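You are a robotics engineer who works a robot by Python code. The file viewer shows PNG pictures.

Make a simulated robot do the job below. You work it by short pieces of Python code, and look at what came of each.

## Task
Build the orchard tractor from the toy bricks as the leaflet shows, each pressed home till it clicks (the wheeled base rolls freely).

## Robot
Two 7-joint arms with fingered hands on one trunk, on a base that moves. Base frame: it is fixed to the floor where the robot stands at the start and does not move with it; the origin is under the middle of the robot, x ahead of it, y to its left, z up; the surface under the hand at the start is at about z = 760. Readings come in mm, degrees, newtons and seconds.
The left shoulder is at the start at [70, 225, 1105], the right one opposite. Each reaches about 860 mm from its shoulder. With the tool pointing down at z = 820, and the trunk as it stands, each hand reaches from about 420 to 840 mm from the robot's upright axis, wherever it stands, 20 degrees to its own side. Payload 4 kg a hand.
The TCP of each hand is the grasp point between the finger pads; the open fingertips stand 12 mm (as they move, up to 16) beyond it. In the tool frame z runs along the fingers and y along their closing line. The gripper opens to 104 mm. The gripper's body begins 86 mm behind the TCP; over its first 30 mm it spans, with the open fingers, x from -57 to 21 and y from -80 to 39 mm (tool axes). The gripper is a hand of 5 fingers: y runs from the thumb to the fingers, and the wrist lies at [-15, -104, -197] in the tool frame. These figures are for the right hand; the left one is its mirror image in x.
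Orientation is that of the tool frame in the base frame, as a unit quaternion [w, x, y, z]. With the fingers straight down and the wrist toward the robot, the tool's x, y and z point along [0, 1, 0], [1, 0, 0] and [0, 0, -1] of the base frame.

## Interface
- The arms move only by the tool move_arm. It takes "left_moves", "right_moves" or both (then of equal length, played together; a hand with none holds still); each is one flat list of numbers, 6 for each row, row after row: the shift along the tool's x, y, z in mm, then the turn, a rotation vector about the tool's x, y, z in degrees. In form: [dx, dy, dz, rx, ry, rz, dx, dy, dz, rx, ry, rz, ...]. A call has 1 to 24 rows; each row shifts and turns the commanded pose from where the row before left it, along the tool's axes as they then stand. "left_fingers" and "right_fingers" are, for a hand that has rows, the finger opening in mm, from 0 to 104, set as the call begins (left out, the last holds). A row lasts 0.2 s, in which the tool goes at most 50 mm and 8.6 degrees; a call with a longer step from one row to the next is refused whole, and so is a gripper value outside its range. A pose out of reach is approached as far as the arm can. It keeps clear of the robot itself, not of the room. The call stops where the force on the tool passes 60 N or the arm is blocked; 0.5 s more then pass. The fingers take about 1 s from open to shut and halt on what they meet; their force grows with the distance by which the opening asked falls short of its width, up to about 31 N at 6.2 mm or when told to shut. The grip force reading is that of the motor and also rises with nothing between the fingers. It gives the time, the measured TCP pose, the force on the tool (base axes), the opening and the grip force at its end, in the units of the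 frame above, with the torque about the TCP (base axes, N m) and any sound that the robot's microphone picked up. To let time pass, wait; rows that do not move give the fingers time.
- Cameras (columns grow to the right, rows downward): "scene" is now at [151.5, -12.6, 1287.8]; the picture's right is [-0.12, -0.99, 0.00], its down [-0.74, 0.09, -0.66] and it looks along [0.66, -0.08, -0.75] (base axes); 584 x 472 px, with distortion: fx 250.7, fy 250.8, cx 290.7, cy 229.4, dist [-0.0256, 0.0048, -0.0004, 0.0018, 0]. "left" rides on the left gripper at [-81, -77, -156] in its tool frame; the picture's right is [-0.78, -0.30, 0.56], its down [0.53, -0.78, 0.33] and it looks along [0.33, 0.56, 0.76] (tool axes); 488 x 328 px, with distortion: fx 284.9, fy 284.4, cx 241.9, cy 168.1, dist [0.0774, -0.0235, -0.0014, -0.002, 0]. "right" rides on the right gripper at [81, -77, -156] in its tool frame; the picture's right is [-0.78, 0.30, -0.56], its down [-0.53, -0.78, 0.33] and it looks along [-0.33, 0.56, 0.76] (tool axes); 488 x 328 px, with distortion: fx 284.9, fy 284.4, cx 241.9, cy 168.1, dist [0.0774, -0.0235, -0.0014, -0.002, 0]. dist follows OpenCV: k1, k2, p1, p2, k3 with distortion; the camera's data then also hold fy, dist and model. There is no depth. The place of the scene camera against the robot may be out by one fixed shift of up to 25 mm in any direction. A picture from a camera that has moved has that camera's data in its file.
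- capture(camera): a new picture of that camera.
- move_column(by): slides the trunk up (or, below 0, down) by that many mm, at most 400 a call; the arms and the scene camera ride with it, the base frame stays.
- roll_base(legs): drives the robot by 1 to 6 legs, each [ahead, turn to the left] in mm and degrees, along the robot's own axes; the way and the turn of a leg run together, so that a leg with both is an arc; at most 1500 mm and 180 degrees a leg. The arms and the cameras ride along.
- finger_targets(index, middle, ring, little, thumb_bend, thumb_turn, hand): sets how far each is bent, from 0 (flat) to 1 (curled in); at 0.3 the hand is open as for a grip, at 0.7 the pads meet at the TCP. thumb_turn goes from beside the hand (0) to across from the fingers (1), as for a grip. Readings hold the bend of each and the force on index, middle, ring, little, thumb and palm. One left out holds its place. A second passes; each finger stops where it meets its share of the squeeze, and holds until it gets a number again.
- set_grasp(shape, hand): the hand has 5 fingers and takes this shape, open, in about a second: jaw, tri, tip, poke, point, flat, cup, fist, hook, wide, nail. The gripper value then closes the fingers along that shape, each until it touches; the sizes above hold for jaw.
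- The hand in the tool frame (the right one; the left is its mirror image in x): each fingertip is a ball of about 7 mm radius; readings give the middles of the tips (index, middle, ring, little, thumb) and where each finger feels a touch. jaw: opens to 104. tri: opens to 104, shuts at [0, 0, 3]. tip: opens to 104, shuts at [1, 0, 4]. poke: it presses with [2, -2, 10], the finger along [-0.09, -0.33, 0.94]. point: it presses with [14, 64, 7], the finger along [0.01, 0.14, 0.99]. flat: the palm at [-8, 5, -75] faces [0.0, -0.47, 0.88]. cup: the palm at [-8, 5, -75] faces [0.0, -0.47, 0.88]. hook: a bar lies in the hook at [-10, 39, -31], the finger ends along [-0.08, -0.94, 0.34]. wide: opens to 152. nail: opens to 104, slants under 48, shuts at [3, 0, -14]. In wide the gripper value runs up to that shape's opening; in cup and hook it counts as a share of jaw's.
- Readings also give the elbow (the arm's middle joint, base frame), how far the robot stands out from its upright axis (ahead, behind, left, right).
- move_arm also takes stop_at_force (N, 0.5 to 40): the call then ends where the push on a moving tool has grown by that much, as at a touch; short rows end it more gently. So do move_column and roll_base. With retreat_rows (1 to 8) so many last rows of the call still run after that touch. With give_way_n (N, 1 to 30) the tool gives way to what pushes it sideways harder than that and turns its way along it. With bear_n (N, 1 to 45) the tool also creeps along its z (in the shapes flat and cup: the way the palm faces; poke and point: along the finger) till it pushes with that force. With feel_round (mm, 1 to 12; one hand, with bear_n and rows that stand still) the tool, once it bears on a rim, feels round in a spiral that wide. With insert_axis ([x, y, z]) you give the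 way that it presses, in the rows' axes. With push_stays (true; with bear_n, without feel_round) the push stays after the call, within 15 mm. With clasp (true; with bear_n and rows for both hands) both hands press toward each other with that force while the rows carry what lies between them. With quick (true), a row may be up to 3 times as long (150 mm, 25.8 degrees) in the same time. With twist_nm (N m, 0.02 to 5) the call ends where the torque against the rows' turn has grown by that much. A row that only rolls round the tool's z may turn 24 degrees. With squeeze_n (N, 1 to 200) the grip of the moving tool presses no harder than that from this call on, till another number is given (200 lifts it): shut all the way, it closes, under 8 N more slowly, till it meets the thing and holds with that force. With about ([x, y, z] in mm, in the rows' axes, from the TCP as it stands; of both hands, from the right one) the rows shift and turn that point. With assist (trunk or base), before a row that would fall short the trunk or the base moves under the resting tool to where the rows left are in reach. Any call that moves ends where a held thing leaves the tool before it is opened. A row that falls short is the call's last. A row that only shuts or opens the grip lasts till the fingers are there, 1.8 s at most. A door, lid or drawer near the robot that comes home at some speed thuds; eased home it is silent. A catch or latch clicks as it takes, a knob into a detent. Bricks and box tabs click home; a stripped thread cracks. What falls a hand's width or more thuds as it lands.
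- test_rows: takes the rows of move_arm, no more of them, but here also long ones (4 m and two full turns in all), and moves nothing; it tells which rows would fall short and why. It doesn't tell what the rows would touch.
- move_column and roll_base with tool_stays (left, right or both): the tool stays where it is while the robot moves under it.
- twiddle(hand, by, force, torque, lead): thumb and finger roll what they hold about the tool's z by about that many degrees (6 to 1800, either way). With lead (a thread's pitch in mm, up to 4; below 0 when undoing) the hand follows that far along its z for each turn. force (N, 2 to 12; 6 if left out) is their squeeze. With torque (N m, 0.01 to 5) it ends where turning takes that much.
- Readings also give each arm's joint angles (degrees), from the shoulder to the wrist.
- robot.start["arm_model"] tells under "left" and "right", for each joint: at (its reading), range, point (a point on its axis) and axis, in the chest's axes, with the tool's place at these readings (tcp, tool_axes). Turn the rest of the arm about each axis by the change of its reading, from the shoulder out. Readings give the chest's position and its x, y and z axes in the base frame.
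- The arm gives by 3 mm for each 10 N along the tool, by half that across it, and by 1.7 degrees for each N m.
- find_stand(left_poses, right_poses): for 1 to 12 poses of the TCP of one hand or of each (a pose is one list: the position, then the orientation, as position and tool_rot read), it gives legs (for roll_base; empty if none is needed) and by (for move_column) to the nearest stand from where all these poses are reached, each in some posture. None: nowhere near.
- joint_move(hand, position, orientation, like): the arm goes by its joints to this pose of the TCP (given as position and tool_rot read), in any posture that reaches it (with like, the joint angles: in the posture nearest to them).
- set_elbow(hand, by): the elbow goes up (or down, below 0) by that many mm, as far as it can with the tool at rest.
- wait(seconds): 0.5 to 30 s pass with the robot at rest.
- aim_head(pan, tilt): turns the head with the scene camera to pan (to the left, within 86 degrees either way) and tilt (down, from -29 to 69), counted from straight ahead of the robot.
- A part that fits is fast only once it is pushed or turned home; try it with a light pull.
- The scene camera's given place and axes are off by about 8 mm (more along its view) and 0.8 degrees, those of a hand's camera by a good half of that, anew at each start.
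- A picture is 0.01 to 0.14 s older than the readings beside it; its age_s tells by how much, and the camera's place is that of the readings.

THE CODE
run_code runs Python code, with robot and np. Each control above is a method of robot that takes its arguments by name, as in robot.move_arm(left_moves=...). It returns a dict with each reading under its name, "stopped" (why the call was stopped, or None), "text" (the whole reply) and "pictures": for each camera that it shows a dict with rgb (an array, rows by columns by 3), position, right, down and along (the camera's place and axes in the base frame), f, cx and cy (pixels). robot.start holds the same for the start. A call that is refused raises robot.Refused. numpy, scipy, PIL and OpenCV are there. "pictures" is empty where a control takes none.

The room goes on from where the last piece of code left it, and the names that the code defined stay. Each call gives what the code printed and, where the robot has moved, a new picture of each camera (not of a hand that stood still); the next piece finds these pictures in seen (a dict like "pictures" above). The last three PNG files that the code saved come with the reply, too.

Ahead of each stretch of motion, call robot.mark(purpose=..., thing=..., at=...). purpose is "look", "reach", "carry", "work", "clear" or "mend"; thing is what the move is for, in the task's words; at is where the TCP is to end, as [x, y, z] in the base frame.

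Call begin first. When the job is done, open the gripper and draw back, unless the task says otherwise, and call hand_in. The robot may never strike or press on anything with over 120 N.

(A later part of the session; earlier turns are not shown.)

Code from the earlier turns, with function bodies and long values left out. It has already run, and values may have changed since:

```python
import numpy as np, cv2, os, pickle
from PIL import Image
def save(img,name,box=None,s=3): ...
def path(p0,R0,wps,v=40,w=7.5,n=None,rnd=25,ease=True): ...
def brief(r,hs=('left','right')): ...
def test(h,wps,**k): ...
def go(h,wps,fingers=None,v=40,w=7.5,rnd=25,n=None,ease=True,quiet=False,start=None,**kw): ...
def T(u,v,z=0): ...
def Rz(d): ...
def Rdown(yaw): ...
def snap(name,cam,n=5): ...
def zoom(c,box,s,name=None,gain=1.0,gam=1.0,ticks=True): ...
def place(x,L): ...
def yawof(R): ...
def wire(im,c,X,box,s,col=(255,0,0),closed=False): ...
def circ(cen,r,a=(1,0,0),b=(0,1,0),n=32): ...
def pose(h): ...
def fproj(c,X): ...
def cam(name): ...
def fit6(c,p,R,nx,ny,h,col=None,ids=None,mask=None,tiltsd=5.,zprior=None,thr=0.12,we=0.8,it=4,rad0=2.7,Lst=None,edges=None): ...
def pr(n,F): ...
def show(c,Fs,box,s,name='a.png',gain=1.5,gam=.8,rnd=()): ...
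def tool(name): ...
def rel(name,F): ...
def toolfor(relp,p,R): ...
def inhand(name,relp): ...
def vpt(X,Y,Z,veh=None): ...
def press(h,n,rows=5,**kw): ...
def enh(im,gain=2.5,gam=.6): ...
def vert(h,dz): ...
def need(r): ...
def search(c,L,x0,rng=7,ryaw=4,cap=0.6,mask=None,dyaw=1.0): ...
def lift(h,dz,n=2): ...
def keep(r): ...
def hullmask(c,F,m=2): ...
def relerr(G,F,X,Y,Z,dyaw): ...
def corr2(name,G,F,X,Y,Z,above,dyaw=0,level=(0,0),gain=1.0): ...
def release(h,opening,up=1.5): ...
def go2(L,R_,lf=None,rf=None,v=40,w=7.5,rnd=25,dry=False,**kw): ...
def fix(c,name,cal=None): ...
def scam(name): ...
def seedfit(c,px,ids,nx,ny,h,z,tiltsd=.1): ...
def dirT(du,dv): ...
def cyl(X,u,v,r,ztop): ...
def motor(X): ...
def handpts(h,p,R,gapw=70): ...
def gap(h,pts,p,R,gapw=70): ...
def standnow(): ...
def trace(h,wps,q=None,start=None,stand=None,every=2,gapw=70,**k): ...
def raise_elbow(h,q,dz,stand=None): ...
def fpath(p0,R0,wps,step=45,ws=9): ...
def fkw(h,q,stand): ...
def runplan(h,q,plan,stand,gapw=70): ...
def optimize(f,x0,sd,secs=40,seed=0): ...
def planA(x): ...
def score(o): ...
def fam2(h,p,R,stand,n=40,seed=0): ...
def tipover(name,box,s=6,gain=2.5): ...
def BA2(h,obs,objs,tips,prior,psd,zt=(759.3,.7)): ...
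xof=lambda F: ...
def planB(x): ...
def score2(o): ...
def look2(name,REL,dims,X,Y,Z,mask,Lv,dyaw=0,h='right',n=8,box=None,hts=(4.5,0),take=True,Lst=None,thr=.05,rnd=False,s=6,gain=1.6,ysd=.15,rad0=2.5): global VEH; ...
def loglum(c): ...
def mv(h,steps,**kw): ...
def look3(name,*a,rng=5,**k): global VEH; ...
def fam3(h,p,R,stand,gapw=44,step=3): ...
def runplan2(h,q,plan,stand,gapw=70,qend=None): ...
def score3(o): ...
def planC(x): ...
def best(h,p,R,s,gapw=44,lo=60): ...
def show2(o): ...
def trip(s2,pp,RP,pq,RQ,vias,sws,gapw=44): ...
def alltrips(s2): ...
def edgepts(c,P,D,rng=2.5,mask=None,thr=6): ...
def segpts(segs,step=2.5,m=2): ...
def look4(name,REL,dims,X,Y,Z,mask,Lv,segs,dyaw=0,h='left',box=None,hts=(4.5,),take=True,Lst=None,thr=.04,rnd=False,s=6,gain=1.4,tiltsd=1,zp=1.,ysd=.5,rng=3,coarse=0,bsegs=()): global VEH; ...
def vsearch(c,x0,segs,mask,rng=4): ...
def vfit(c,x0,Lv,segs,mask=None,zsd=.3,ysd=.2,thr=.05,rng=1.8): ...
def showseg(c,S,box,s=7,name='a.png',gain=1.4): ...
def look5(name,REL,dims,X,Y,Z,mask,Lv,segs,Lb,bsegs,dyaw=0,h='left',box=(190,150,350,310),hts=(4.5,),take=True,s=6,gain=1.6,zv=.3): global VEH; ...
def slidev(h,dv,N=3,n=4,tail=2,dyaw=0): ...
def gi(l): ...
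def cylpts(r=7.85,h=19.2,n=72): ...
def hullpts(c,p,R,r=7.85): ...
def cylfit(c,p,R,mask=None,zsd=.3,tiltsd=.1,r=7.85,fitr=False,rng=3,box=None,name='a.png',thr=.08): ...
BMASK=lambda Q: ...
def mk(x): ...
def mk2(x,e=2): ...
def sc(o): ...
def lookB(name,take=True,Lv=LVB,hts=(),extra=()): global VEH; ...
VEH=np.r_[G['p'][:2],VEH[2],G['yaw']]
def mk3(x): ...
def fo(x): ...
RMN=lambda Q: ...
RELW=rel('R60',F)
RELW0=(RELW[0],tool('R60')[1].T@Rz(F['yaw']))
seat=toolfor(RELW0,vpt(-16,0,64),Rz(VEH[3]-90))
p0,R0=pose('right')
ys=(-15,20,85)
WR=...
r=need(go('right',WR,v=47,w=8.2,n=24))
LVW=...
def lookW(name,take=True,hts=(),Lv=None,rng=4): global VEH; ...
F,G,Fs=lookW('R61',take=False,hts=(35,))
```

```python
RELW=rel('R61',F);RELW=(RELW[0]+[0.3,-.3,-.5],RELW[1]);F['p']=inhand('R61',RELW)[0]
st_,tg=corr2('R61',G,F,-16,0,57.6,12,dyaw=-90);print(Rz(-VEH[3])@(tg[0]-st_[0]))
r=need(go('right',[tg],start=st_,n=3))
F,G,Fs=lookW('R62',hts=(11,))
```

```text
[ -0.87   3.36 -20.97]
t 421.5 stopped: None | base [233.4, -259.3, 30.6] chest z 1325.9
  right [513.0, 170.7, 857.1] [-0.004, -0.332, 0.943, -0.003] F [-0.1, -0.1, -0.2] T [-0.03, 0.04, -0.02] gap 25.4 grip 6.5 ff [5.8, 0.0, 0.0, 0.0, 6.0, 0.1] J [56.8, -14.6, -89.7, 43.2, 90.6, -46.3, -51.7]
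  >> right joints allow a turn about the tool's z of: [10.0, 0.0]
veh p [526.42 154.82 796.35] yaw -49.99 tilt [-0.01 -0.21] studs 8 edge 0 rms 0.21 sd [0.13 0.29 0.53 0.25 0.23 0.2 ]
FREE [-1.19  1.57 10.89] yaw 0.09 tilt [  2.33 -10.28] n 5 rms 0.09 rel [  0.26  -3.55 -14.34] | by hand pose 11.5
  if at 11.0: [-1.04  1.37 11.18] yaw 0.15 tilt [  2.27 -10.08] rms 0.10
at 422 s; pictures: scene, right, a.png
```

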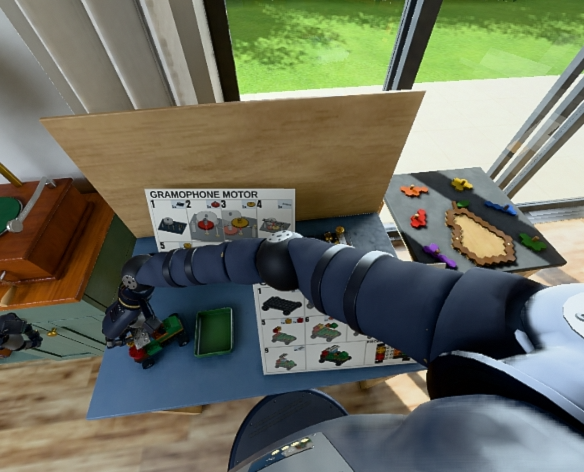

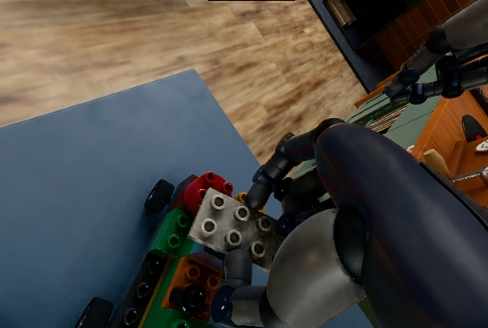

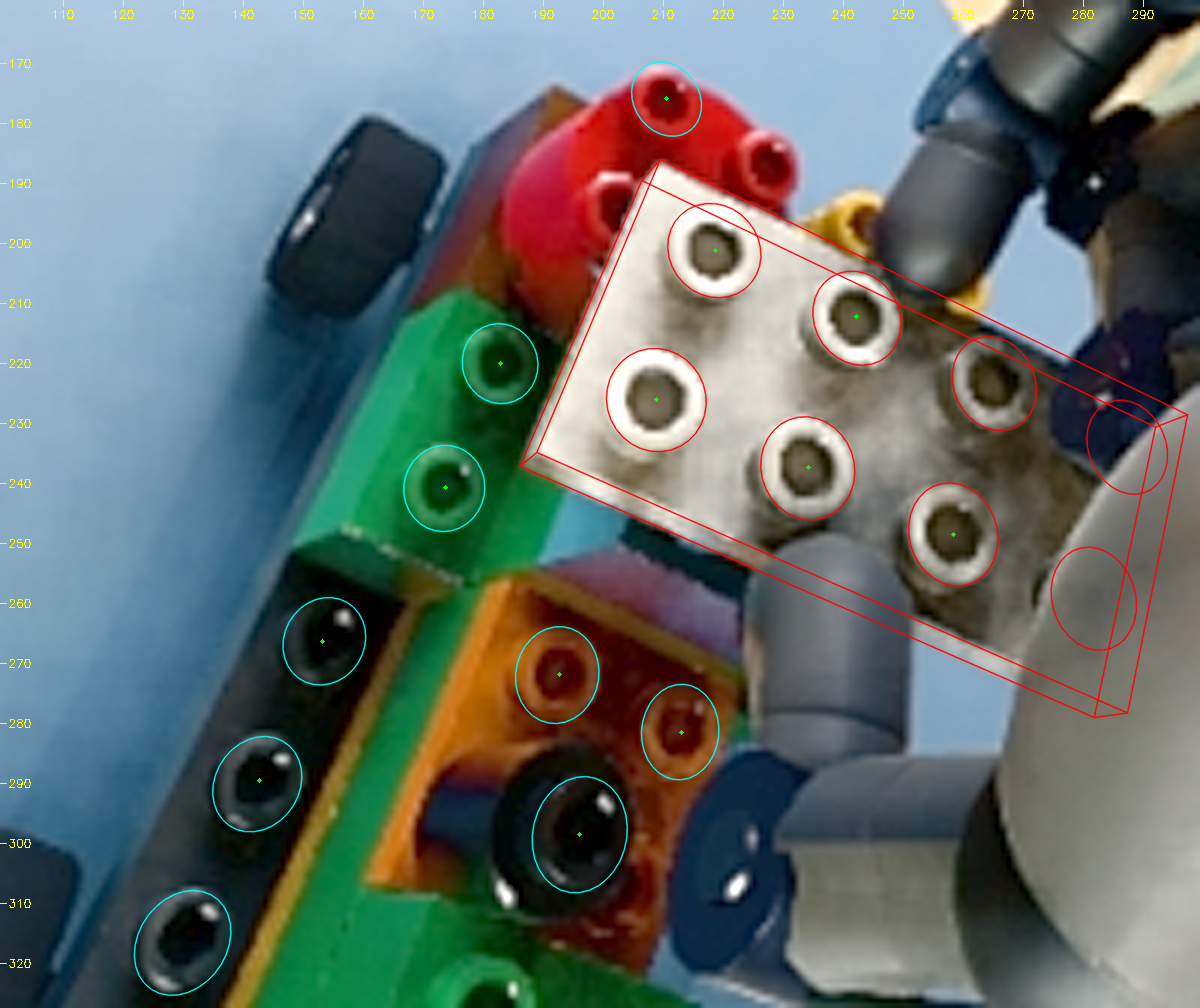

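```python
r=mv('right',[(.9,-.9,-2)])
r=need(press('right',2.5,rows=5))
F,G,Fs=lookW('R63',hts=(5.5,4.5,3.5))
```

```text
moved [ 0.74 -0.51 -1.34] F [-0.1, -0.2, 0.9] thumb [1.6, -24.8, -14.1]
t 423.3 stopped: None | base [233.4, -259.3, 30.6] chest z 1326.0
  right [512.9, 169.0, 850.3] [-0.003, -0.332, 0.943, -0.003] F [0.4, 0.2, 1.0] T [0.01, 0.04, -0.01] gap 26.4 grip 6.4 ff [7.1, 0.1, 0.0, 0.0, 7.5, 0.0] J [56.1, -14.9, -89.5, 41.9, 90.7, -46.1, -53.0]
  >> right joints allow a turn about the tool's z of: [10.0, 0.0]
[[2.8, 17.4, -14.5], [-8.5, -3.5, -59.2], [-24.6, -4.3, -64.8], [-36.5, -4.7, -70.5], [0.2, -24.9, -14.5]] [[-0.1, 11.4, -8.0], None, None, None, [-2.0, -18.7, -8.5]]
veh p [525.9  155.12 796.23] yaw -50.09 tilt [ 0.12 -0.32] studs 7 edge 0 rms 0.20 sd [0.14 0.3  0.56 0.25 0.26 0.2 ]
FREE [-0.53  1.49  4.25] yaw 2.52 tilt [ 2.83 -7.62] n 5 rms 0.06 rel [ -1.14  -3.27 -14.24] | by hand pose 5.0
  if at 5.5: [0.18 0.52 5.58] yaw 2.84 tilt [ 2.49 -6.56] rms 0.16
  if at 4.5: [-0.34  1.23  4.6 ] yaw 2.62 tilt [ 2.74 -7.31] rms 0.07
  if at 3.5: [-0.87  1.91  3.62] yaw 2.42 tilt [ 3.06 -7.99] rms 0.08
at 423 s; pictures: scene, right, a.png
```

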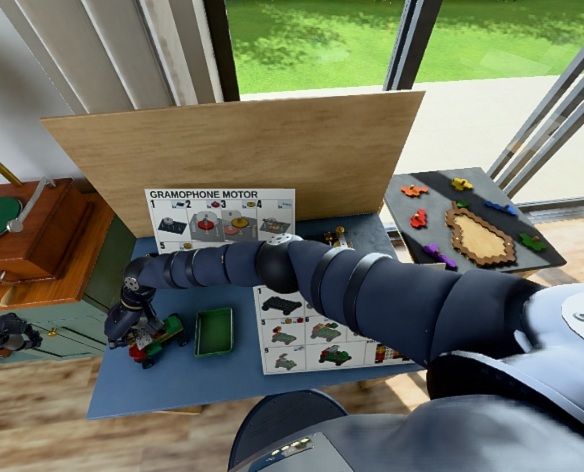

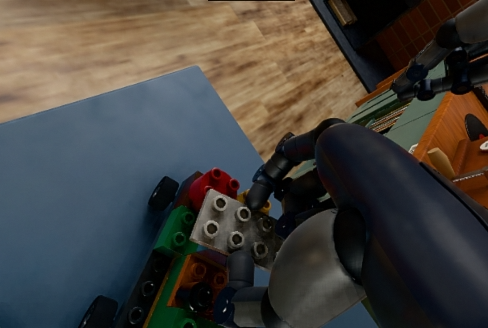

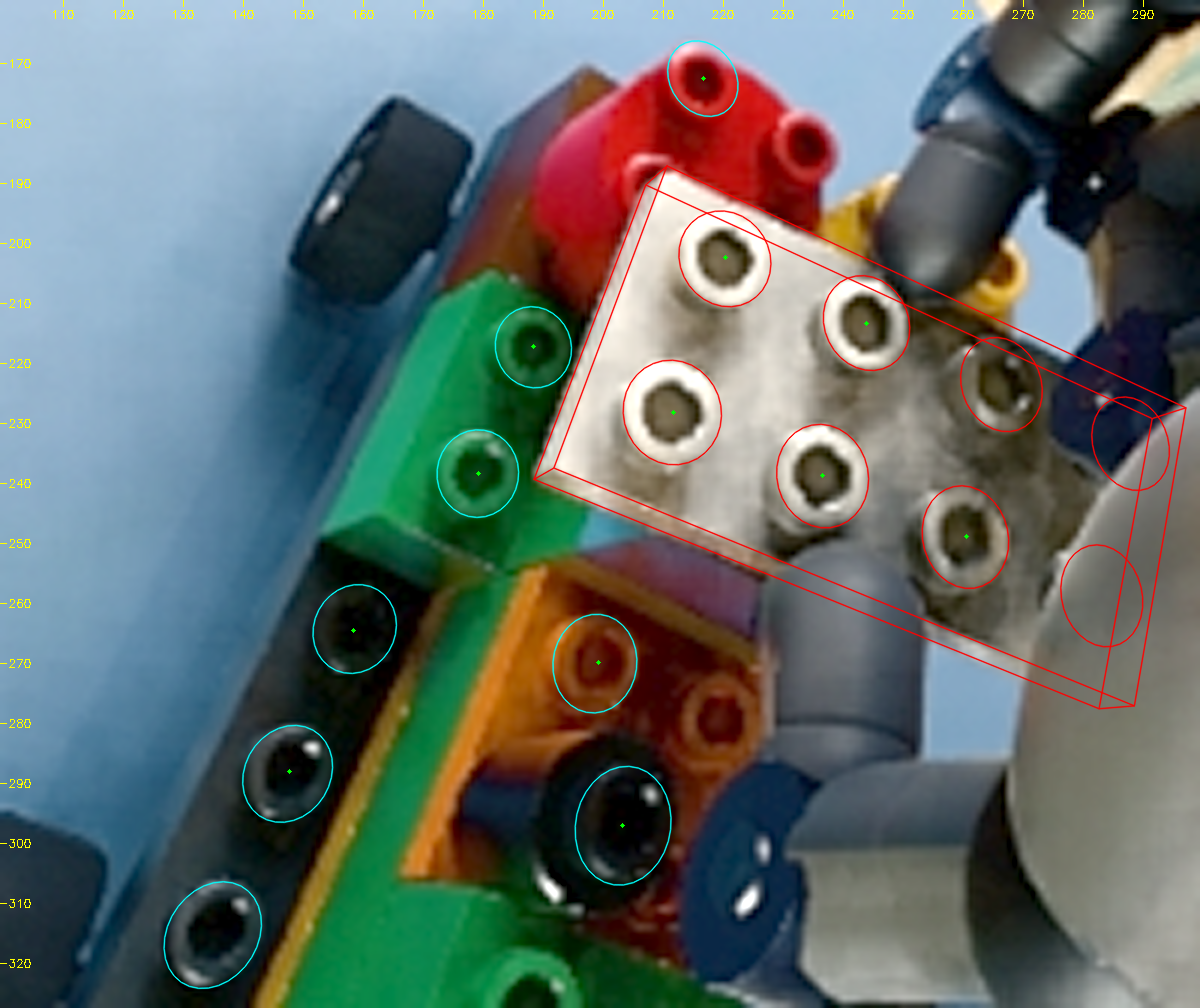

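```python
RELW=rel('R63',F)
r=slidev('right',(0,-0.8),N=3,dyaw=-1.2,n=3,tail=3);brief(r,('right',));print(r.get('right_touch'))
F,G,Fs=lookW('R64',hts=(4.5,3.5,2.5))
```

```text
moved [-0.06  0.5  -2.78] F [1.3, 1.3, 1.6] T [-0.02, 0.0, 0.02] thumb [1.2, -24.6, -14.8]
t 424.9 stopped: None | base [233.4, -259.3, 30.6] chest z 1325.9
  right [512.6, 170.0, 847.8] [-0.004, -0.323, 0.946, -0.004] F [1.3, 1.3, 1.6] T [-0.02, 0.0, 0.02] gap 26.4 grip 6.0 ff [6.5, 0.1, 0.0, 0.1, 7.0, 0.1] J [55.9, -14.7, -89.9, 42.4, 89.9, -45.3, -51.2]
  >> right joints allow a turn about the tool's z of: [10.0, 0.0]
[[0.3, 12.2, -9.1], None, None, None, [-1.1, -18.6, -7.5]]
veh p [526.87 155.39 795.68] yaw -50.16 tilt [-0.25 -0.15] studs 7 edge 0 rms 0.23 sd [0.15 0.27 0.63 0.22 0.27 0.24]
FREE [-0.2   0.36  2.53] yaw -0.19 tilt [ 3.63 -4.64] n 5 rms 0.06 rel [ -0.88  -3.82 -14.69] | by hand pose 2.1
  if at 4.5: [ 0.79 -1.14  4.53] yaw 0.35 tilt [ 3.31 -2.97] rms 0.21
  if at 3.5: [ 0.31 -0.39  3.55] yaw 0.10 tilt [ 3.44 -3.82] rms 0.11
  if at 2.5: [-0.19  0.33  2.56] yaw -0.16 tilt [ 3.64 -4.56] rms 0.06
at 425 s; pictures: scene, a.png
```

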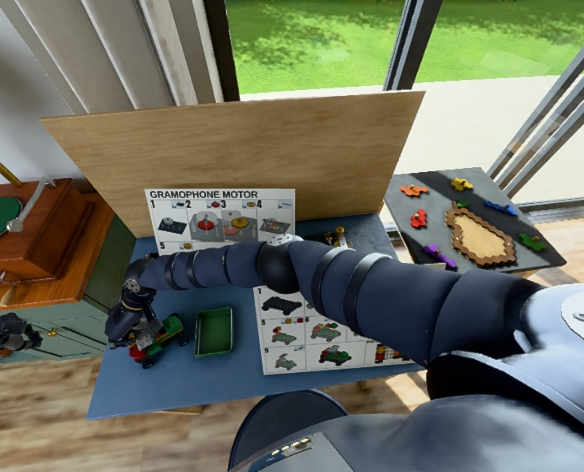

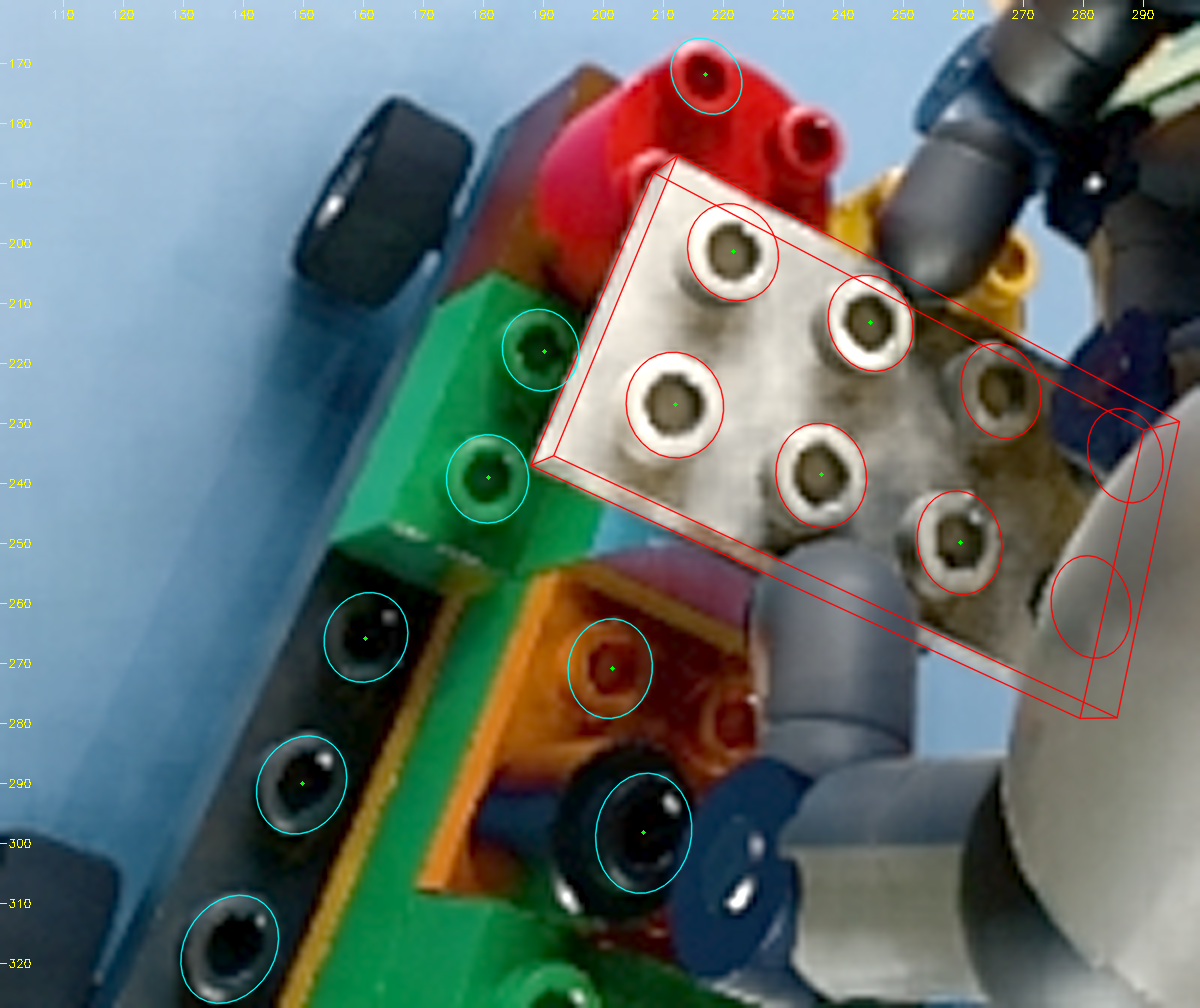

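```python
RELW=rel('R64',F)
r=need(press('right',5,rows=6))
F,G,Fs=lookW('R65',hts=(3,2,1))
```

```text
t 426.4 stopped: None | base [233.4, -259.3, 30.6] chest z 1326.0
  right [512.3, 170.4, 847.4] [-0.003, -0.323, 0.946, -0.003] F [2.3, 1.6, 4.7] T [-0.02, 0.04, 0.0] gap 26.4 grip 6.2 ff [7.7, 0.0, 0.1, 0.0, 8.3, 0.0] J [55.8, -14.8, -89.8, 42.2, 89.9, -45.2, -51.4]
  >> right joints allow a turn about the tool's z of: [10.0, 0.0]
[[2.8, 17.4, -14.5], [-8.5, -3.5, -59.2], [-24.6, -4.3, -64.8], [-36.5, -4.7, -70.5], [1.2, -24.6, -14.8]] [[-1.8, 11.9, -8.4], None, None, None, [-1.0, -19.3, -8.8]]
veh p [526.04 155.36 796.46] yaw -49.92 tilt [ 0.1  -0.18] studs 7 edge 0 rms 0.17 sd [0.12 0.26 0.51 0.22 0.22 0.19]
FREE [-0.74  0.73  1.74] yaw -0.29 tilt [ 3.69 -5.19] n 5 rms 0.05 rel [ -1.24  -3.53 -14.55] | by hand pose 1.9
  if at 3.0: [-0.08 -0.24  3.05] yaw 0.05 tilt [ 3.43 -4.18] rms 0.15
  if at 2.0: [-0.57  0.5   2.06] yaw -0.21 tilt [ 3.62 -4.97] rms 0.06
  if at 1.0: [-1.07  1.2   1.08] yaw -0.45 tilt [ 3.86 -5.65] rms 0.08
at 426 s; pictures: scene, a.png
```

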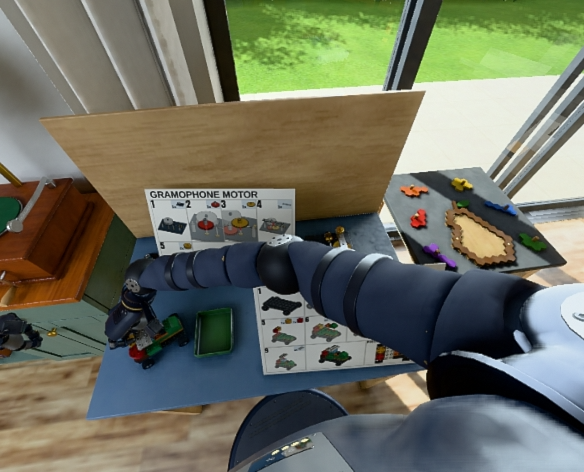

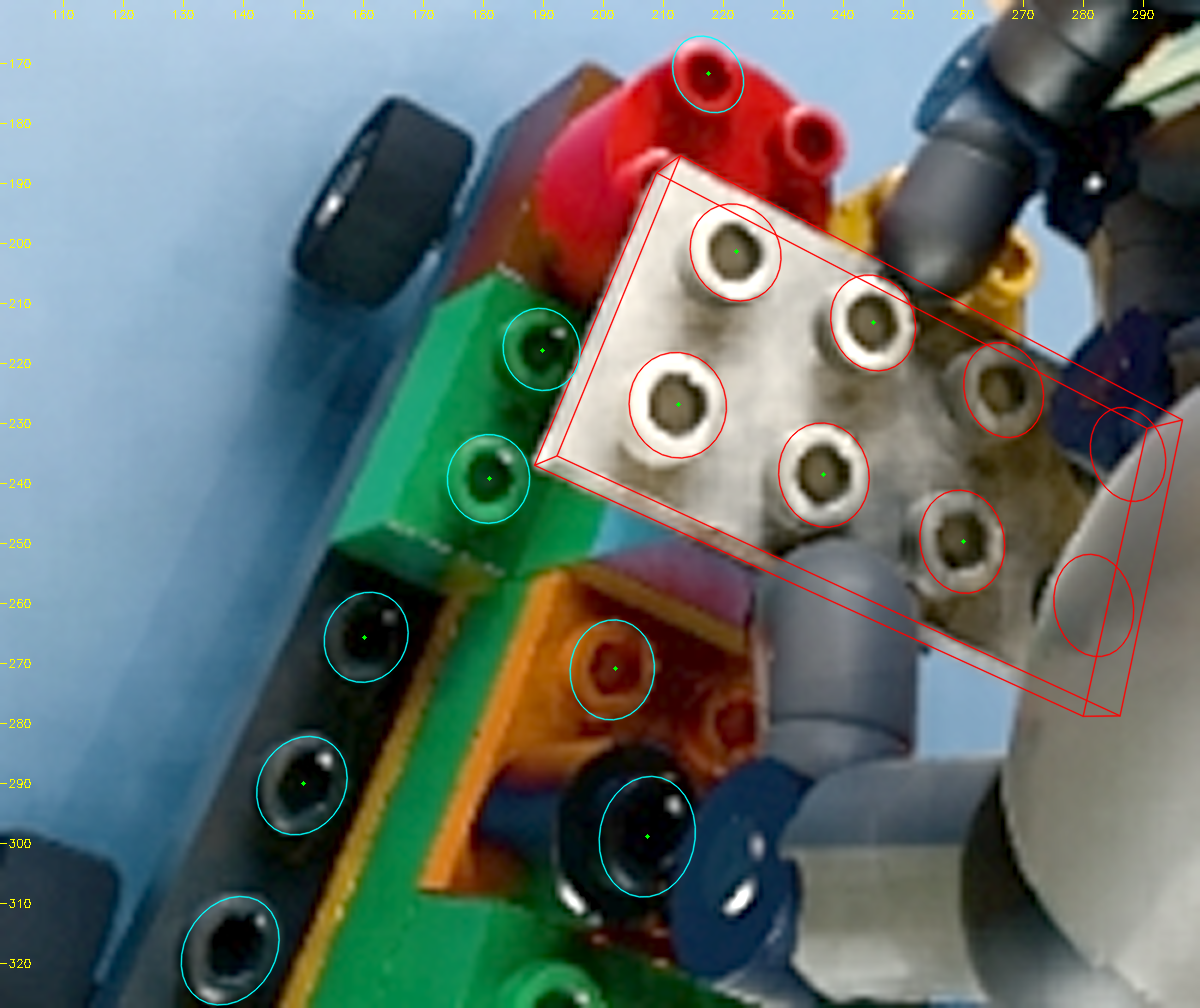

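```python
r=slidev('right',(0,0.9),N=6,n=3,tail=3);brief(r,('right',));print(r.get('right_touch'))
F,G,Fs=lookW('R66',hts=(3,2,1))
```

```text
moved [ 0.64 -0.16 -1.08] F [1.3, 1.9, 4.6] T [-0.03, -0.01, 0.02] thumb [1.2, -24.6, -14.8]
t 427.8 stopped: None | base [233.4, -259.3, 30.6] chest z 1325.9
  right [512.3, 168.9, 846.5] [-0.004, -0.323, 0.946, -0.003] F [1.3, 1.9, 4.6] T [-0.03, -0.01, 0.02] gap 26.7 grip 5.8 ff [7.9, 0.0, 0.0, 0.1, 8.7, 0.0] J [55.7, -15.0, -89.6, 41.8, 89.9, -45.3, -51.7]
  >> right joints allow a turn about the tool's z of: [10.0, 0.0]
[[-0.4, 12.2, -10.1], None, None, None, [-0.8, -18.9, -9.1]]
veh p [526.27 154.85 795.69] yaw -50.15 tilt [-0.12 -0.19] studs 7 edge 0 rms 0.25 sd [0.15 0.29 0.69 0.25 0.24 0.22]
FREE [-0.67  0.82  1.41] yaw 0.13 tilt [ 4.16 -4.15] n 5 rms 0.05 rel [ -1.36  -3.41 -14.52] | by hand pose 1.6
  if at 3.0: [ 0.14 -0.4   3.04] yaw 0.57 tilt [ 3.87 -2.86] rms 0.18
  if at 2.0: [-0.35  0.35  2.05] yaw 0.31 tilt [ 4.04 -3.67] rms 0.08
  if at 1.0: [-0.86  1.07  1.06] yaw 0.05 tilt [ 4.25 -4.39] rms 0.06
at 428 s; pictures: scene, a.png
```

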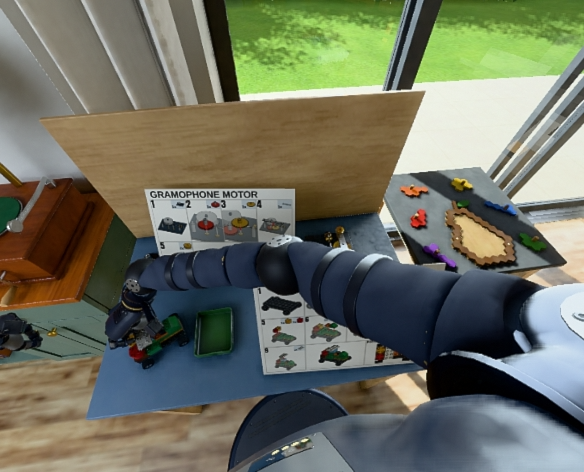

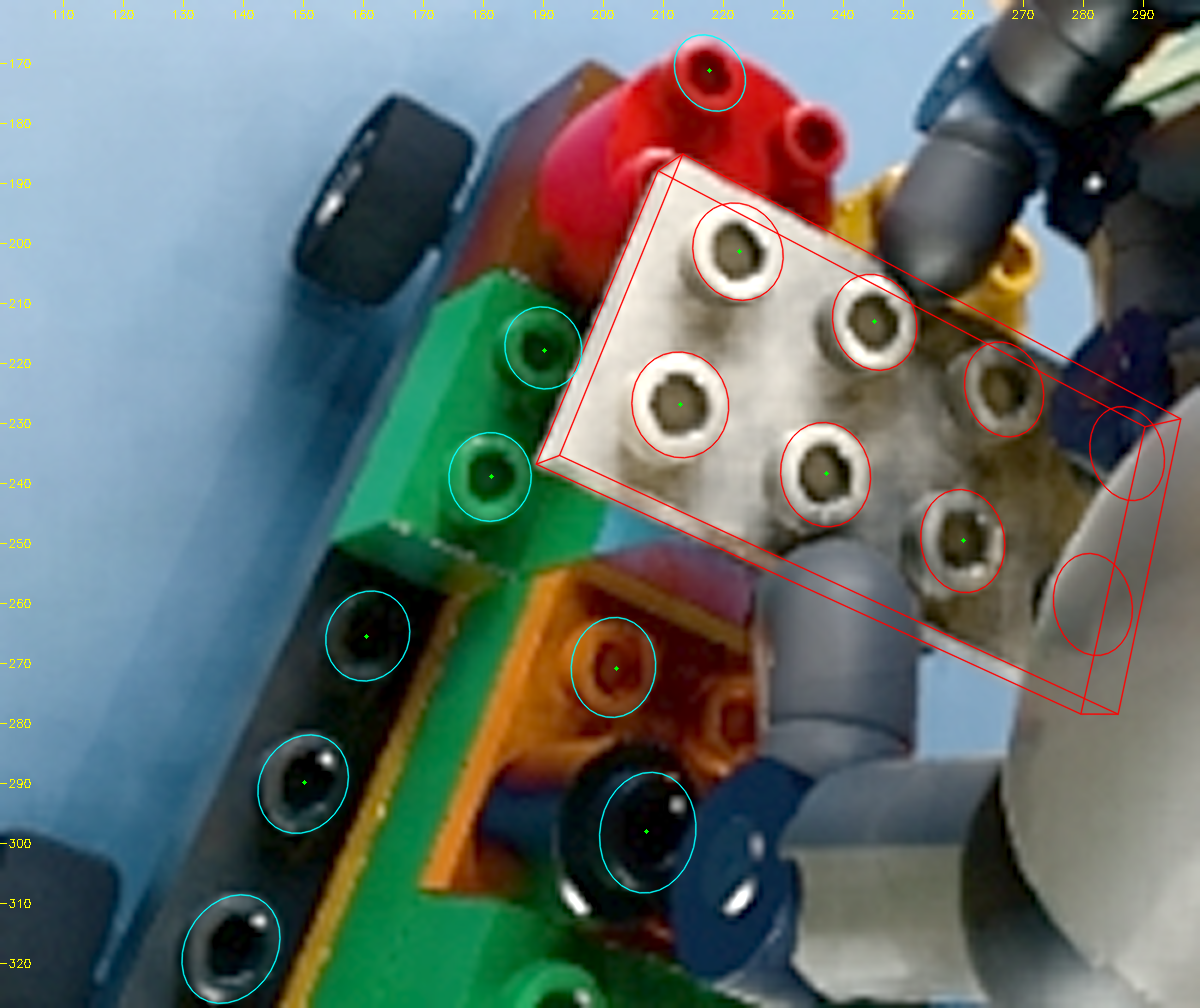

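```python
robot.mark(purpose='work',thing='white 2x4 plate',at=[float(k) for k in vpt(-16,0,64+9)])
r=need(release('right',42,up=0.3));r=lift('right',44,n=3);brief(r,('right',))
snap('R67','right',n=8);c=cam('R67');RMN2=lambda Q:(Q[:,0]>266)|((Q[:,1]>258)&(Q[:,0]>212))|((Q[:,1]<198)&(Q[:,0]>248))
L=LVW[[0,1,2,3,4,5,7,9,10]];x,s_=search(c,L,VEH,rng=4,ryaw=2);G=fit6(c,x[:3],Rz(x[3]),8,4,9.6,Lst=L,thr=.05,tiltsd=.3,rad0=2.0,mask=RMN2);pr('veh',G);VEH=np.r_[G['p'][:2],VEH[2],G['yaw']]
F=fit6(c,G['p']+G['R']@[-16,0,66],G['R']@Rz(-90),4,2,6.4,tiltsd=5,mask=RMN2,thr=.05);print(relerr(G,F,-16,0,57.6,-90),F['ns'],F['rs'])
show(c,[F],np.array([100,160,300,328]),6,'a.png',gain=1.8,gam=.65)
```

```text
t 429.0 stopped: None | base [233.4, -259.3, 30.6] chest z 1325.9
  right [512.3, 168.9, 846.8] [-0.003, -0.323, 0.946, -0.004] F [0.3, 0.5, 1.8] T [0.01, 0.02, 0.06] gap 26.3 grip 6.2 ff [6.3, 0.0, 0.0, 0.1, 6.8, 0.0] J [55.7, -15.0, -89.6, 41.8, 89.9, -45.4, -51.7]
  >> right joints allow a turn about the tool's z of: [10.0, 0.0]
[[2.8, 17.4, -14.5], [-8.5, -3.5, -59.2], [-24.6, -4.3, -64.8], [-36.5, -4.7, -70.5], [1.2, -24.6, -14.8]] [[-0.8, 11.6, -9.1], None, None, None, [-0.6, -18.5, -8.6]]
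t 430.8 stopped: None | base [233.4, -259.3, 30.6] chest z 1325.9
  right [512.1, 169.2, 846.9] [-0.003, -0.323, 0.946, -0.004] F [-0.3, -0.4, 0.0] T [-0.04, 0.03, 0.01] gap 41.5 grip 0.0 ff [0.0, 0.0, 0.1, 0.1, 0.0, 0.0] J [55.7, -15.0, -89.6, 41.9, 89.8, -45.3, -51.6]
  >> right joints allow a turn about the tool's z of: [10.0, 0.0]
t 431.8 stopped: None | base [233.4, -259.3, 30.6] chest z 1325.9
  right [512.2, 167.8, 891.8] [-0.002, -0.323, 0.946, -0.004] F [0.5, -0.1, -0.5] T [0.0, -0.01, 0.0] gap 41.5 grip 0.0 ff [0.0, 0.0, 0.0, 0.0, 0.0, 0.0] J [60.1, -11.1, -89.6, 52.9, 86.9, -47.6, -41.8]
  >> right joints allow a turn about the tool's z of: [80.0, -10.0]
veh p [526.45 154.35 796.56] yaw -50.01 tilt [-0.03  0.03] studs 7 edge 0 rms 0.21 sd [0.15 0.28 0.7  0.2  0.24 0.2 ]
(array([-0.42,  0.46,  1.35]), np.float64(0.12109588838052332), array([ 4.21, -3.76])) 6 0.039014761569565085
at 432 s; pictures: scene, right, a.png
```

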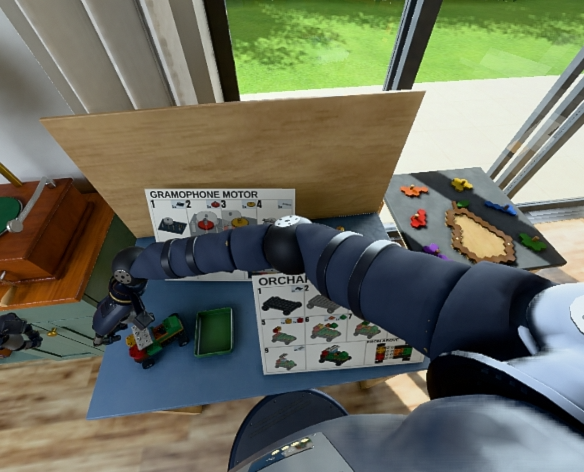

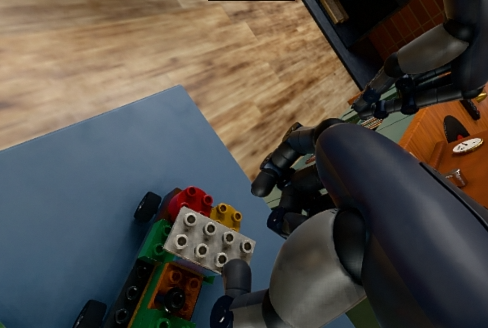

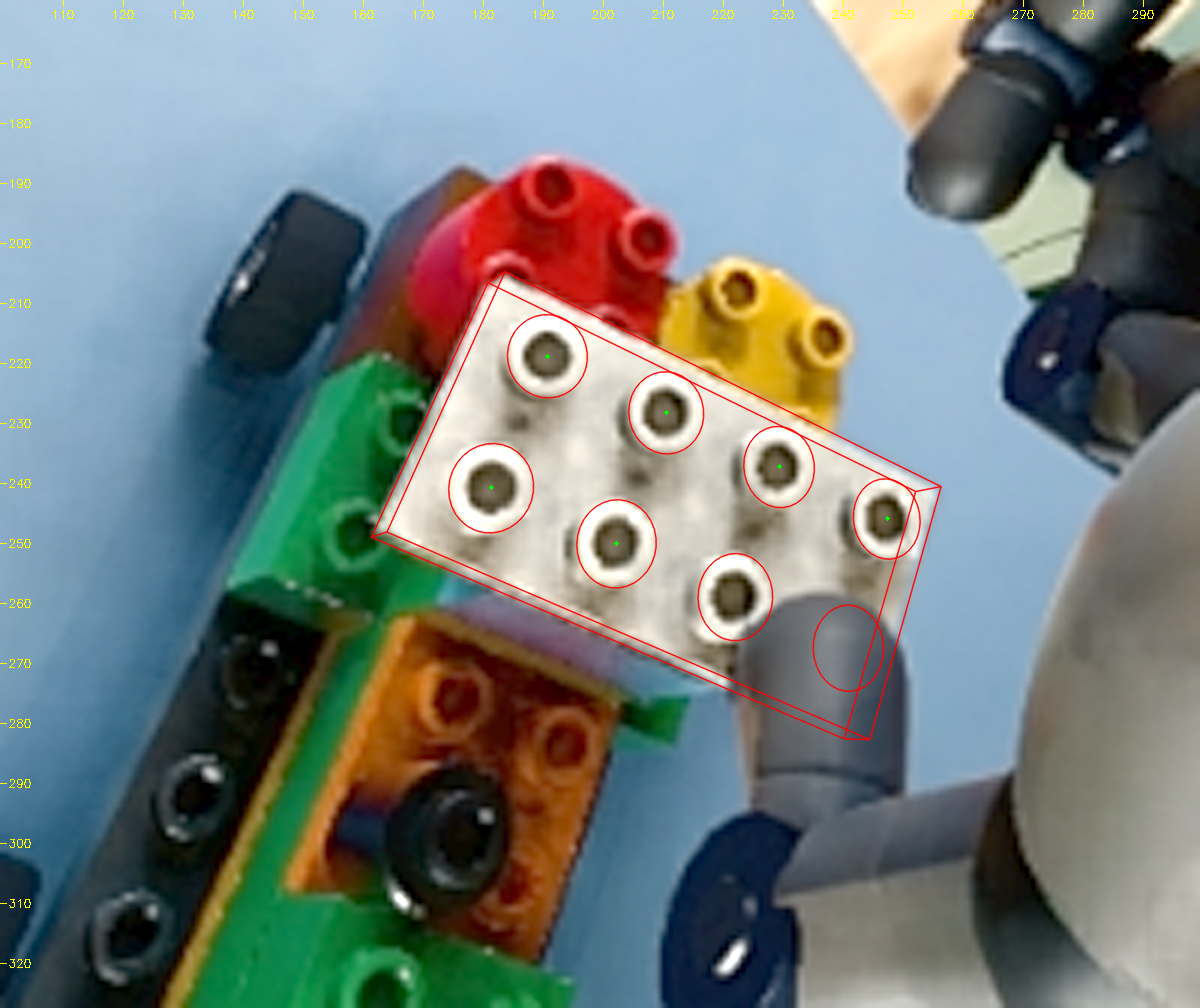

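```python
r=need(keep(robot.set_grasp(shape='poke',hand='right')));print(r['right_fingertips'])
tipT=np.array(r['right_fingertips'][0]);p,R=pose('right');pc=G['p']+G['R']@[-16.5,0.5,65.5]
tg=pc+[0,0,13]-R@tipT;print(Rz(-VEH[3])@(tg-p))
r=need(go('right',[(tg,R)],n=3))
snap('R68','right',n=8);c=cam('R68');L=LVW[[0,2,3,5,7,9]];x,s_=search(c,L,VEH,rng=4,ryaw=2);G=fit6(c,x[:3],Rz(x[3]),8,4,9.6,Lst=L,thr=.05,tiltsd=.3,rad0=2.0);pr('veh',G)
p,R=tool('R68');tip=p+R@np.array(r['right_fingertips'][0]);print('tip rel plate centre',G['R'].T@(tip-G['p'])-[-16,0,65.5])
box=np.array([100,130,330,328]);im=zoom(c,box,5,gain=1.6,gam=.7)
for q_,col in ((tip,(255,0,0)),(G['p']+G['R']@[-16,0,65.5],(0,255,0))):cv2.circle(im,tuple(np.round((fproj(c,q_)-box[:2]+.5)*5).astype(int).tolist()),4,col,-1)
Image.fromarray(im).save('a.png')
```

```text
[[2.7, -1.0, 3.4], [-9.1, -3.3, -43.9], [-25.7, -6.7, -48.9], [-38.1, -7.9, -55.9], [14.8, 3.3, -36.1]]
[  2.44   5.7  -13.04]
t 434.4 stopped: None | base [233.4, -259.3, 30.6] chest z 1325.9
  right [518.1, 170.2, 879.6] [-0.003, -0.323, 0.946, -0.004] F [0.1, -0.8, -0.1] T [-0.02, -0.01, -0.02] gap 0.0 grip 0.0 ff [0.1, 0.0, 0.0, 0.0, 0.1, 0.0] J [58.7, -12.6, -88.5, 48.0, 88.1, -47.7, -46.4]
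  >> right joints allow a turn about the tool's z of: [80.0, -10.0]
veh p [526.6 154.2 796.3] yaw -49.88 tilt [ 0.36 -0.1 ] studs 6 edge 0 rms 0.30 sd [0.17 0.32 0.66 0.24 0.28 0.23]
tip rel plate centre [-2.3   0.97 14.23]
at 434 s; pictures: scene, right, a.png
```

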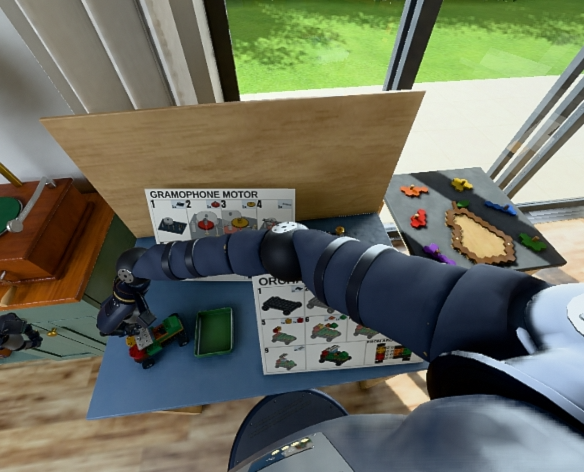

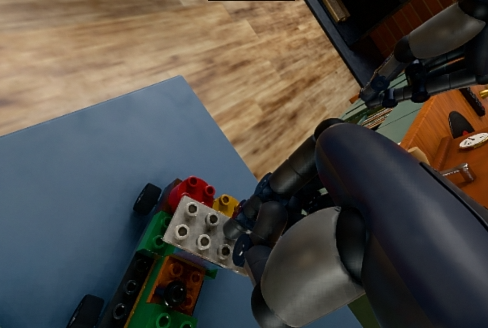

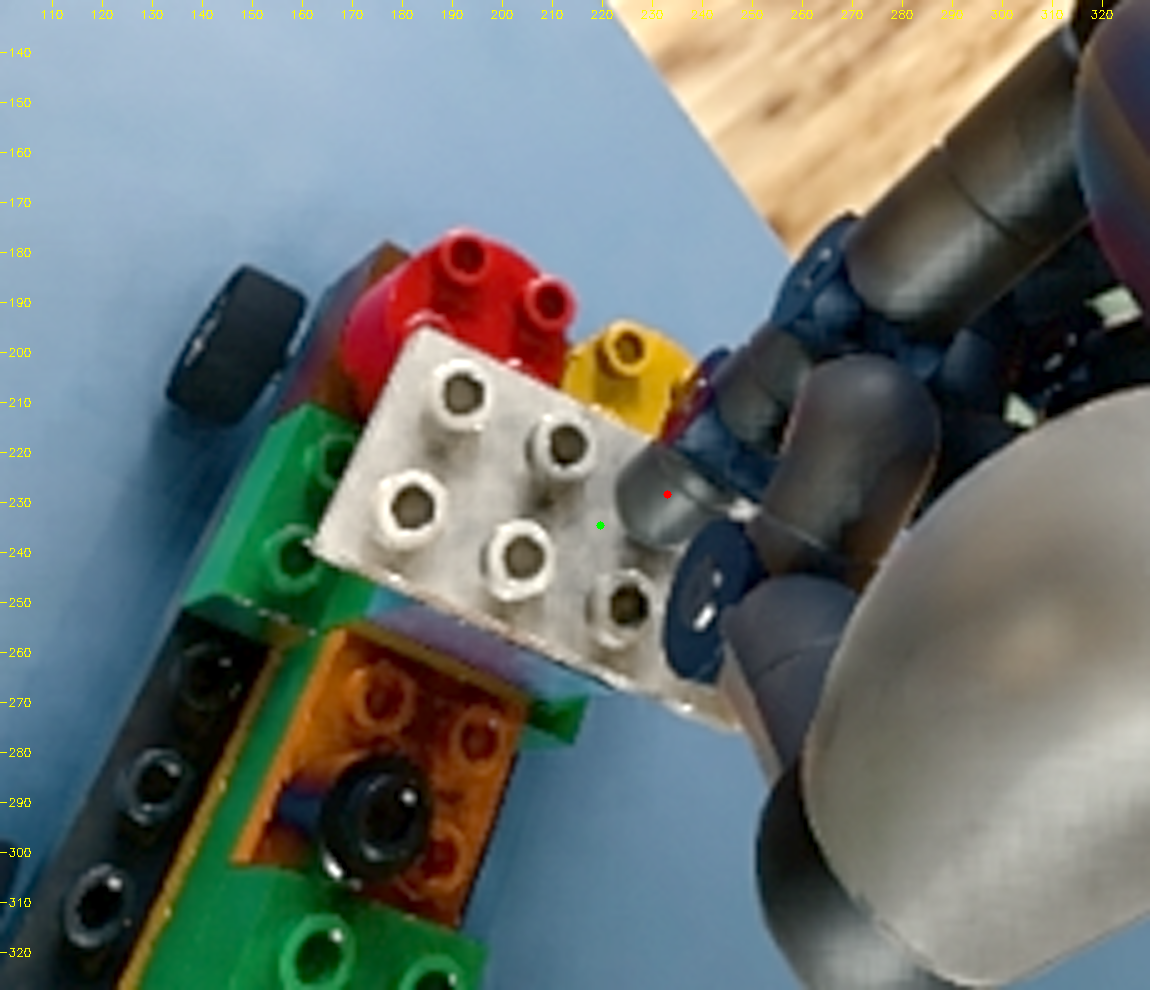

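```python
r=mv('right',[(.8,0,-3),(.5,0,-3)])
r=need(press('right',3,rows=4))
r=need(press('right',20,rows=7))
snap('R69','right',n=8);c=cam('R69');zoom(c,np.array([100,130,330,328]),5,name='a.png',gain=1.6,gam=.7)
```

```text
moved [ 1.92  1.63 -8.09] F [0.3, 0.8, 0.1] thumb [5.9, -3.0, -40.6]
t 436.3 stopped: None | base [233.4, -259.3, 30.6] chest z 1326.0
  right [520.2, 170.1, 868.6] [-0.003, -0.323, 0.946, -0.003] F [-1.3, 0.7, 3.0] T [-0.01, 0.0, 0.02] gap 0.0 grip 0.1 ff [3.1, 0.0, 0.0, 0.0, 0.1, 0.0] J [57.5, -13.2, -88.2, 45.9, 88.3, -47.2, -48.6]
  >> right joints allow a turn about the tool's z of: [80.0, -10.0]
[[3.1, -1.7, 1.6], [-9.3, -2.7, -46.6], [-24.6, -6.3, -54.4], [-37.1, -9.7, -61.9], [5.9, -3.0, -40.6]] [[4.0, -0.1, 9.0], None, None, None, None]
!!! 438.2 heard: click
t 438.2 stopped: None | base [233.4, -259.3, 30.6] chest z 1326.0
  right [516.3, 172.5, 865.6] [-0.004, -0.323, 0.947, 0.002] F [0.0, 0.6, 22.1] T [-0.03, 0.12, -0.02] gap 0.0 grip 0.1 ff [22.2, 0.1, 0.0, 0.1, 0.0, 0.0] J [56.8, -14.1, -87.5, 43.9, 88.8, -47.1, -50.5]
  >> right joints allow a turn about the tool's z of: [20.0, 0.0]
  >> heard: click
[[3.1, -1.7, 1.6], [-9.3, -2.7, -46.6], [-24.6, -6.3, -54.4], [-37.1, -9.7, -61.9], [5.9, -3.0, -40.6]] [[5.1, 1.6, 10.4], None, None, None, None]
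at 439 s; pictures: scene, right, a.png
```

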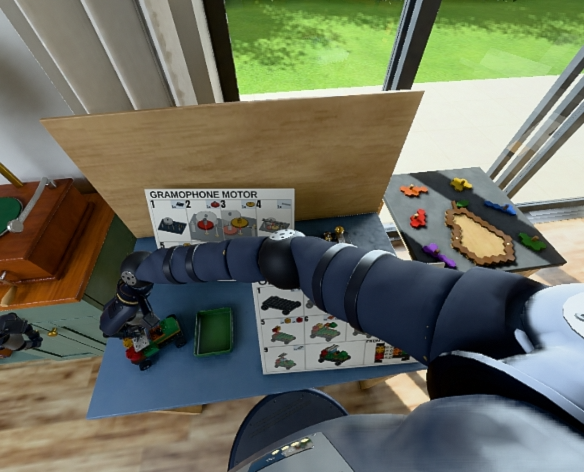

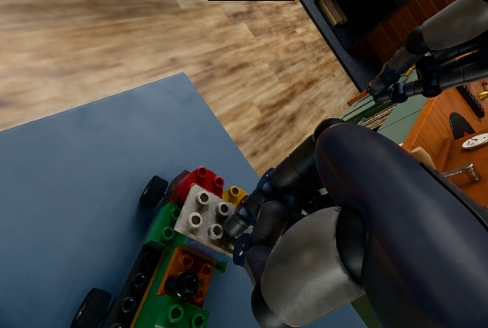

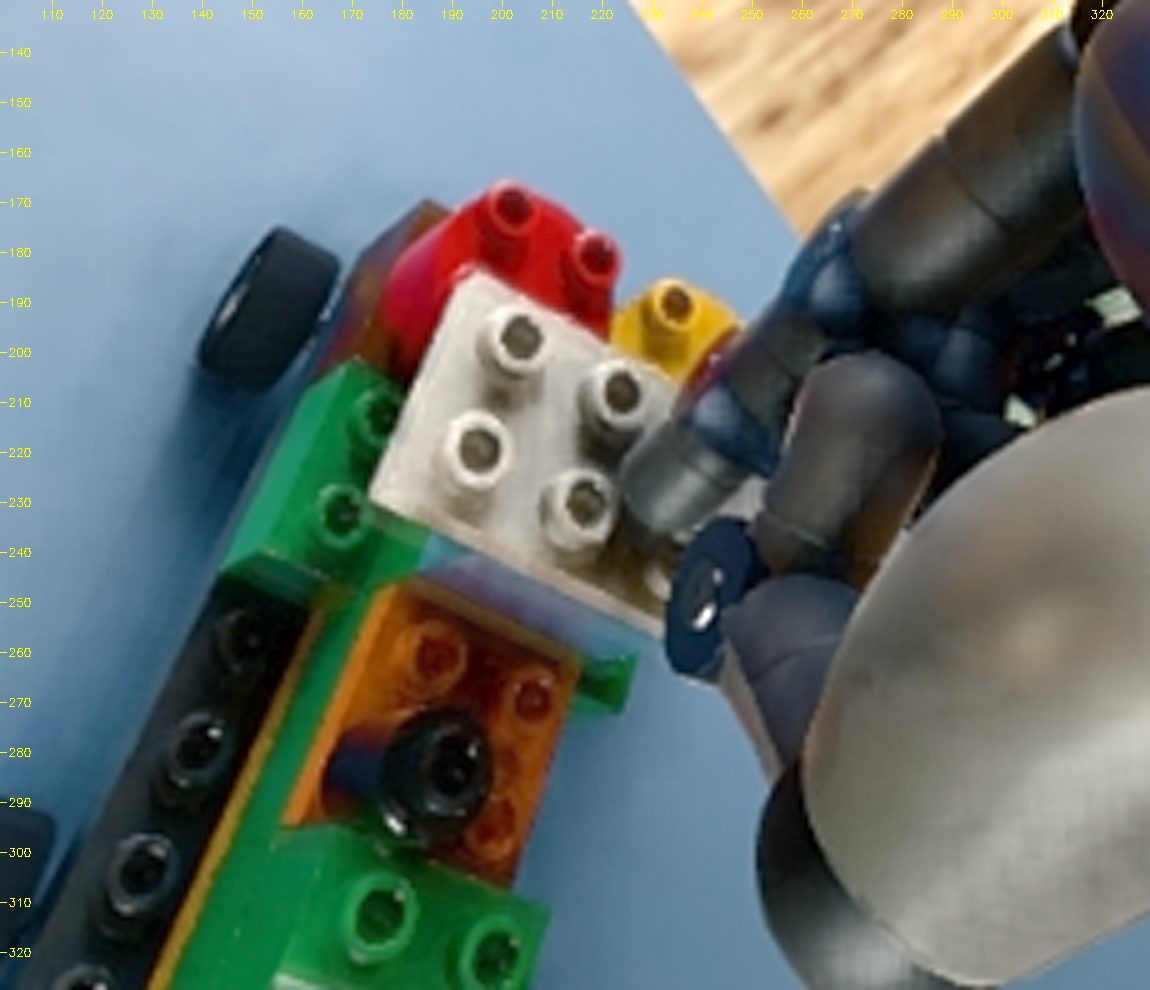

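```python
robot.mark(purpose='clear',thing='white 2x4 plate',at=[516,172,915])
r=need(keep(robot.move_arm(right_moves=vert('right',12)+vert('right',24)+vert('right',24))));brief(r,('right',))
snap('R70','right',n=10);c=cam('R70')
groups={'deck':[(8,-24,0),(24,-24,0),(40,-24,0),(56,-24,0)],'greenA':[(-8,-24,19.2),(-24,-24,19.2)],'orange':[(8,8,32),(8,-8,32)],'black':[(24,-8,51.2)],'slope':[(40,8,44.8),(40,-8,44.8)],'red':[(-56,-24,38.4),(-56,-8,38.4)],'yellow':[(-56,8,38.4),(-56,24,38.4)],'white':[(x,y,64) for x in(-24,-8) for y in(-24,-8,8,24)]}
Lall=np.array(sum(groups.values(),[]),float);U=fproj(c,place(VEH,Lall));msk=lambda Q:(Q[:,1]>322)|((Q[:,0]>220)&(Q[:,1]>210))|(Q[:,0]>250)
L=Lall[~msk(U)];x,s_=search(c,L,VEH,rng=7,ryaw=2);G=fit6(c,x[:3],Rz(x[3]),8,4,9.6,Lst=L,thr=.04,tiltsd=.4,rad0=2.2,mask=msk);pr('all',G);VEH=np.r_[G['p'][:2],VEH[2],G['yaw']]
print(np.c_[G['Ls'],fproj(c,G['p']+G['Ls']@G['R'].T)-G['Us']])
box=np.array([80,170,280,328]);im=zoom(c,box,6,gain=1.6,gam=.7)
for l in L:wire(im,c,G['p']+circ(l,4.8)@G['R'].T,box,6,(0,255,255))
Image.fromarray(im).save('a.png')
```

```text
t 440.1 stopped: None | base [233.4, -259.3, 30.6] chest z 1325.3
  right [517.1, 170.2, 912.7] [-0.002, -0.324, 0.946, -0.001] F [-0.3, 0.4, 0.2] T [0.0, 0.04, 0.02] gap 0.0 grip 0.0 ff [0.0, 0.0, 0.0, 0.0, 0.0, 0.1] J [61.2, -10.0, -87.1, 55.3, 85.6, -50.1, -40.5]
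  >> right joints allow a turn about the tool's z of: [80.0, -20.0]
all p [531.74 149.75 795.35] yaw -49.81 tilt [ 0.29 -0.29] studs 10 edge 0 rms 0.47 sd [0.22 0.23 0.83 0.24 0.24 0.31]
[[  8.   -24.     0.    -0.03  -0.14]
 [ 24.   -24.     0.     0.16   0.07]
 [ -8.   -24.    19.2   -0.93   1.13]
 [-24.   -24.    19.2    0.22  -0.23]
 [  8.     8.    32.    -0.39  -0.04]
 [-56.     8.    38.4   -0.01   0.47]
 [-24.   -24.    64.    -0.14   0.03]
 [-24.    -8.    64.    -0.07  -0.04]
 [-24.     8.    64.     0.16  -0.  ]
 [ -8.     8.    64.     1.33  -0.22]]
at 440 s; pictures: scene, right, a.png
```

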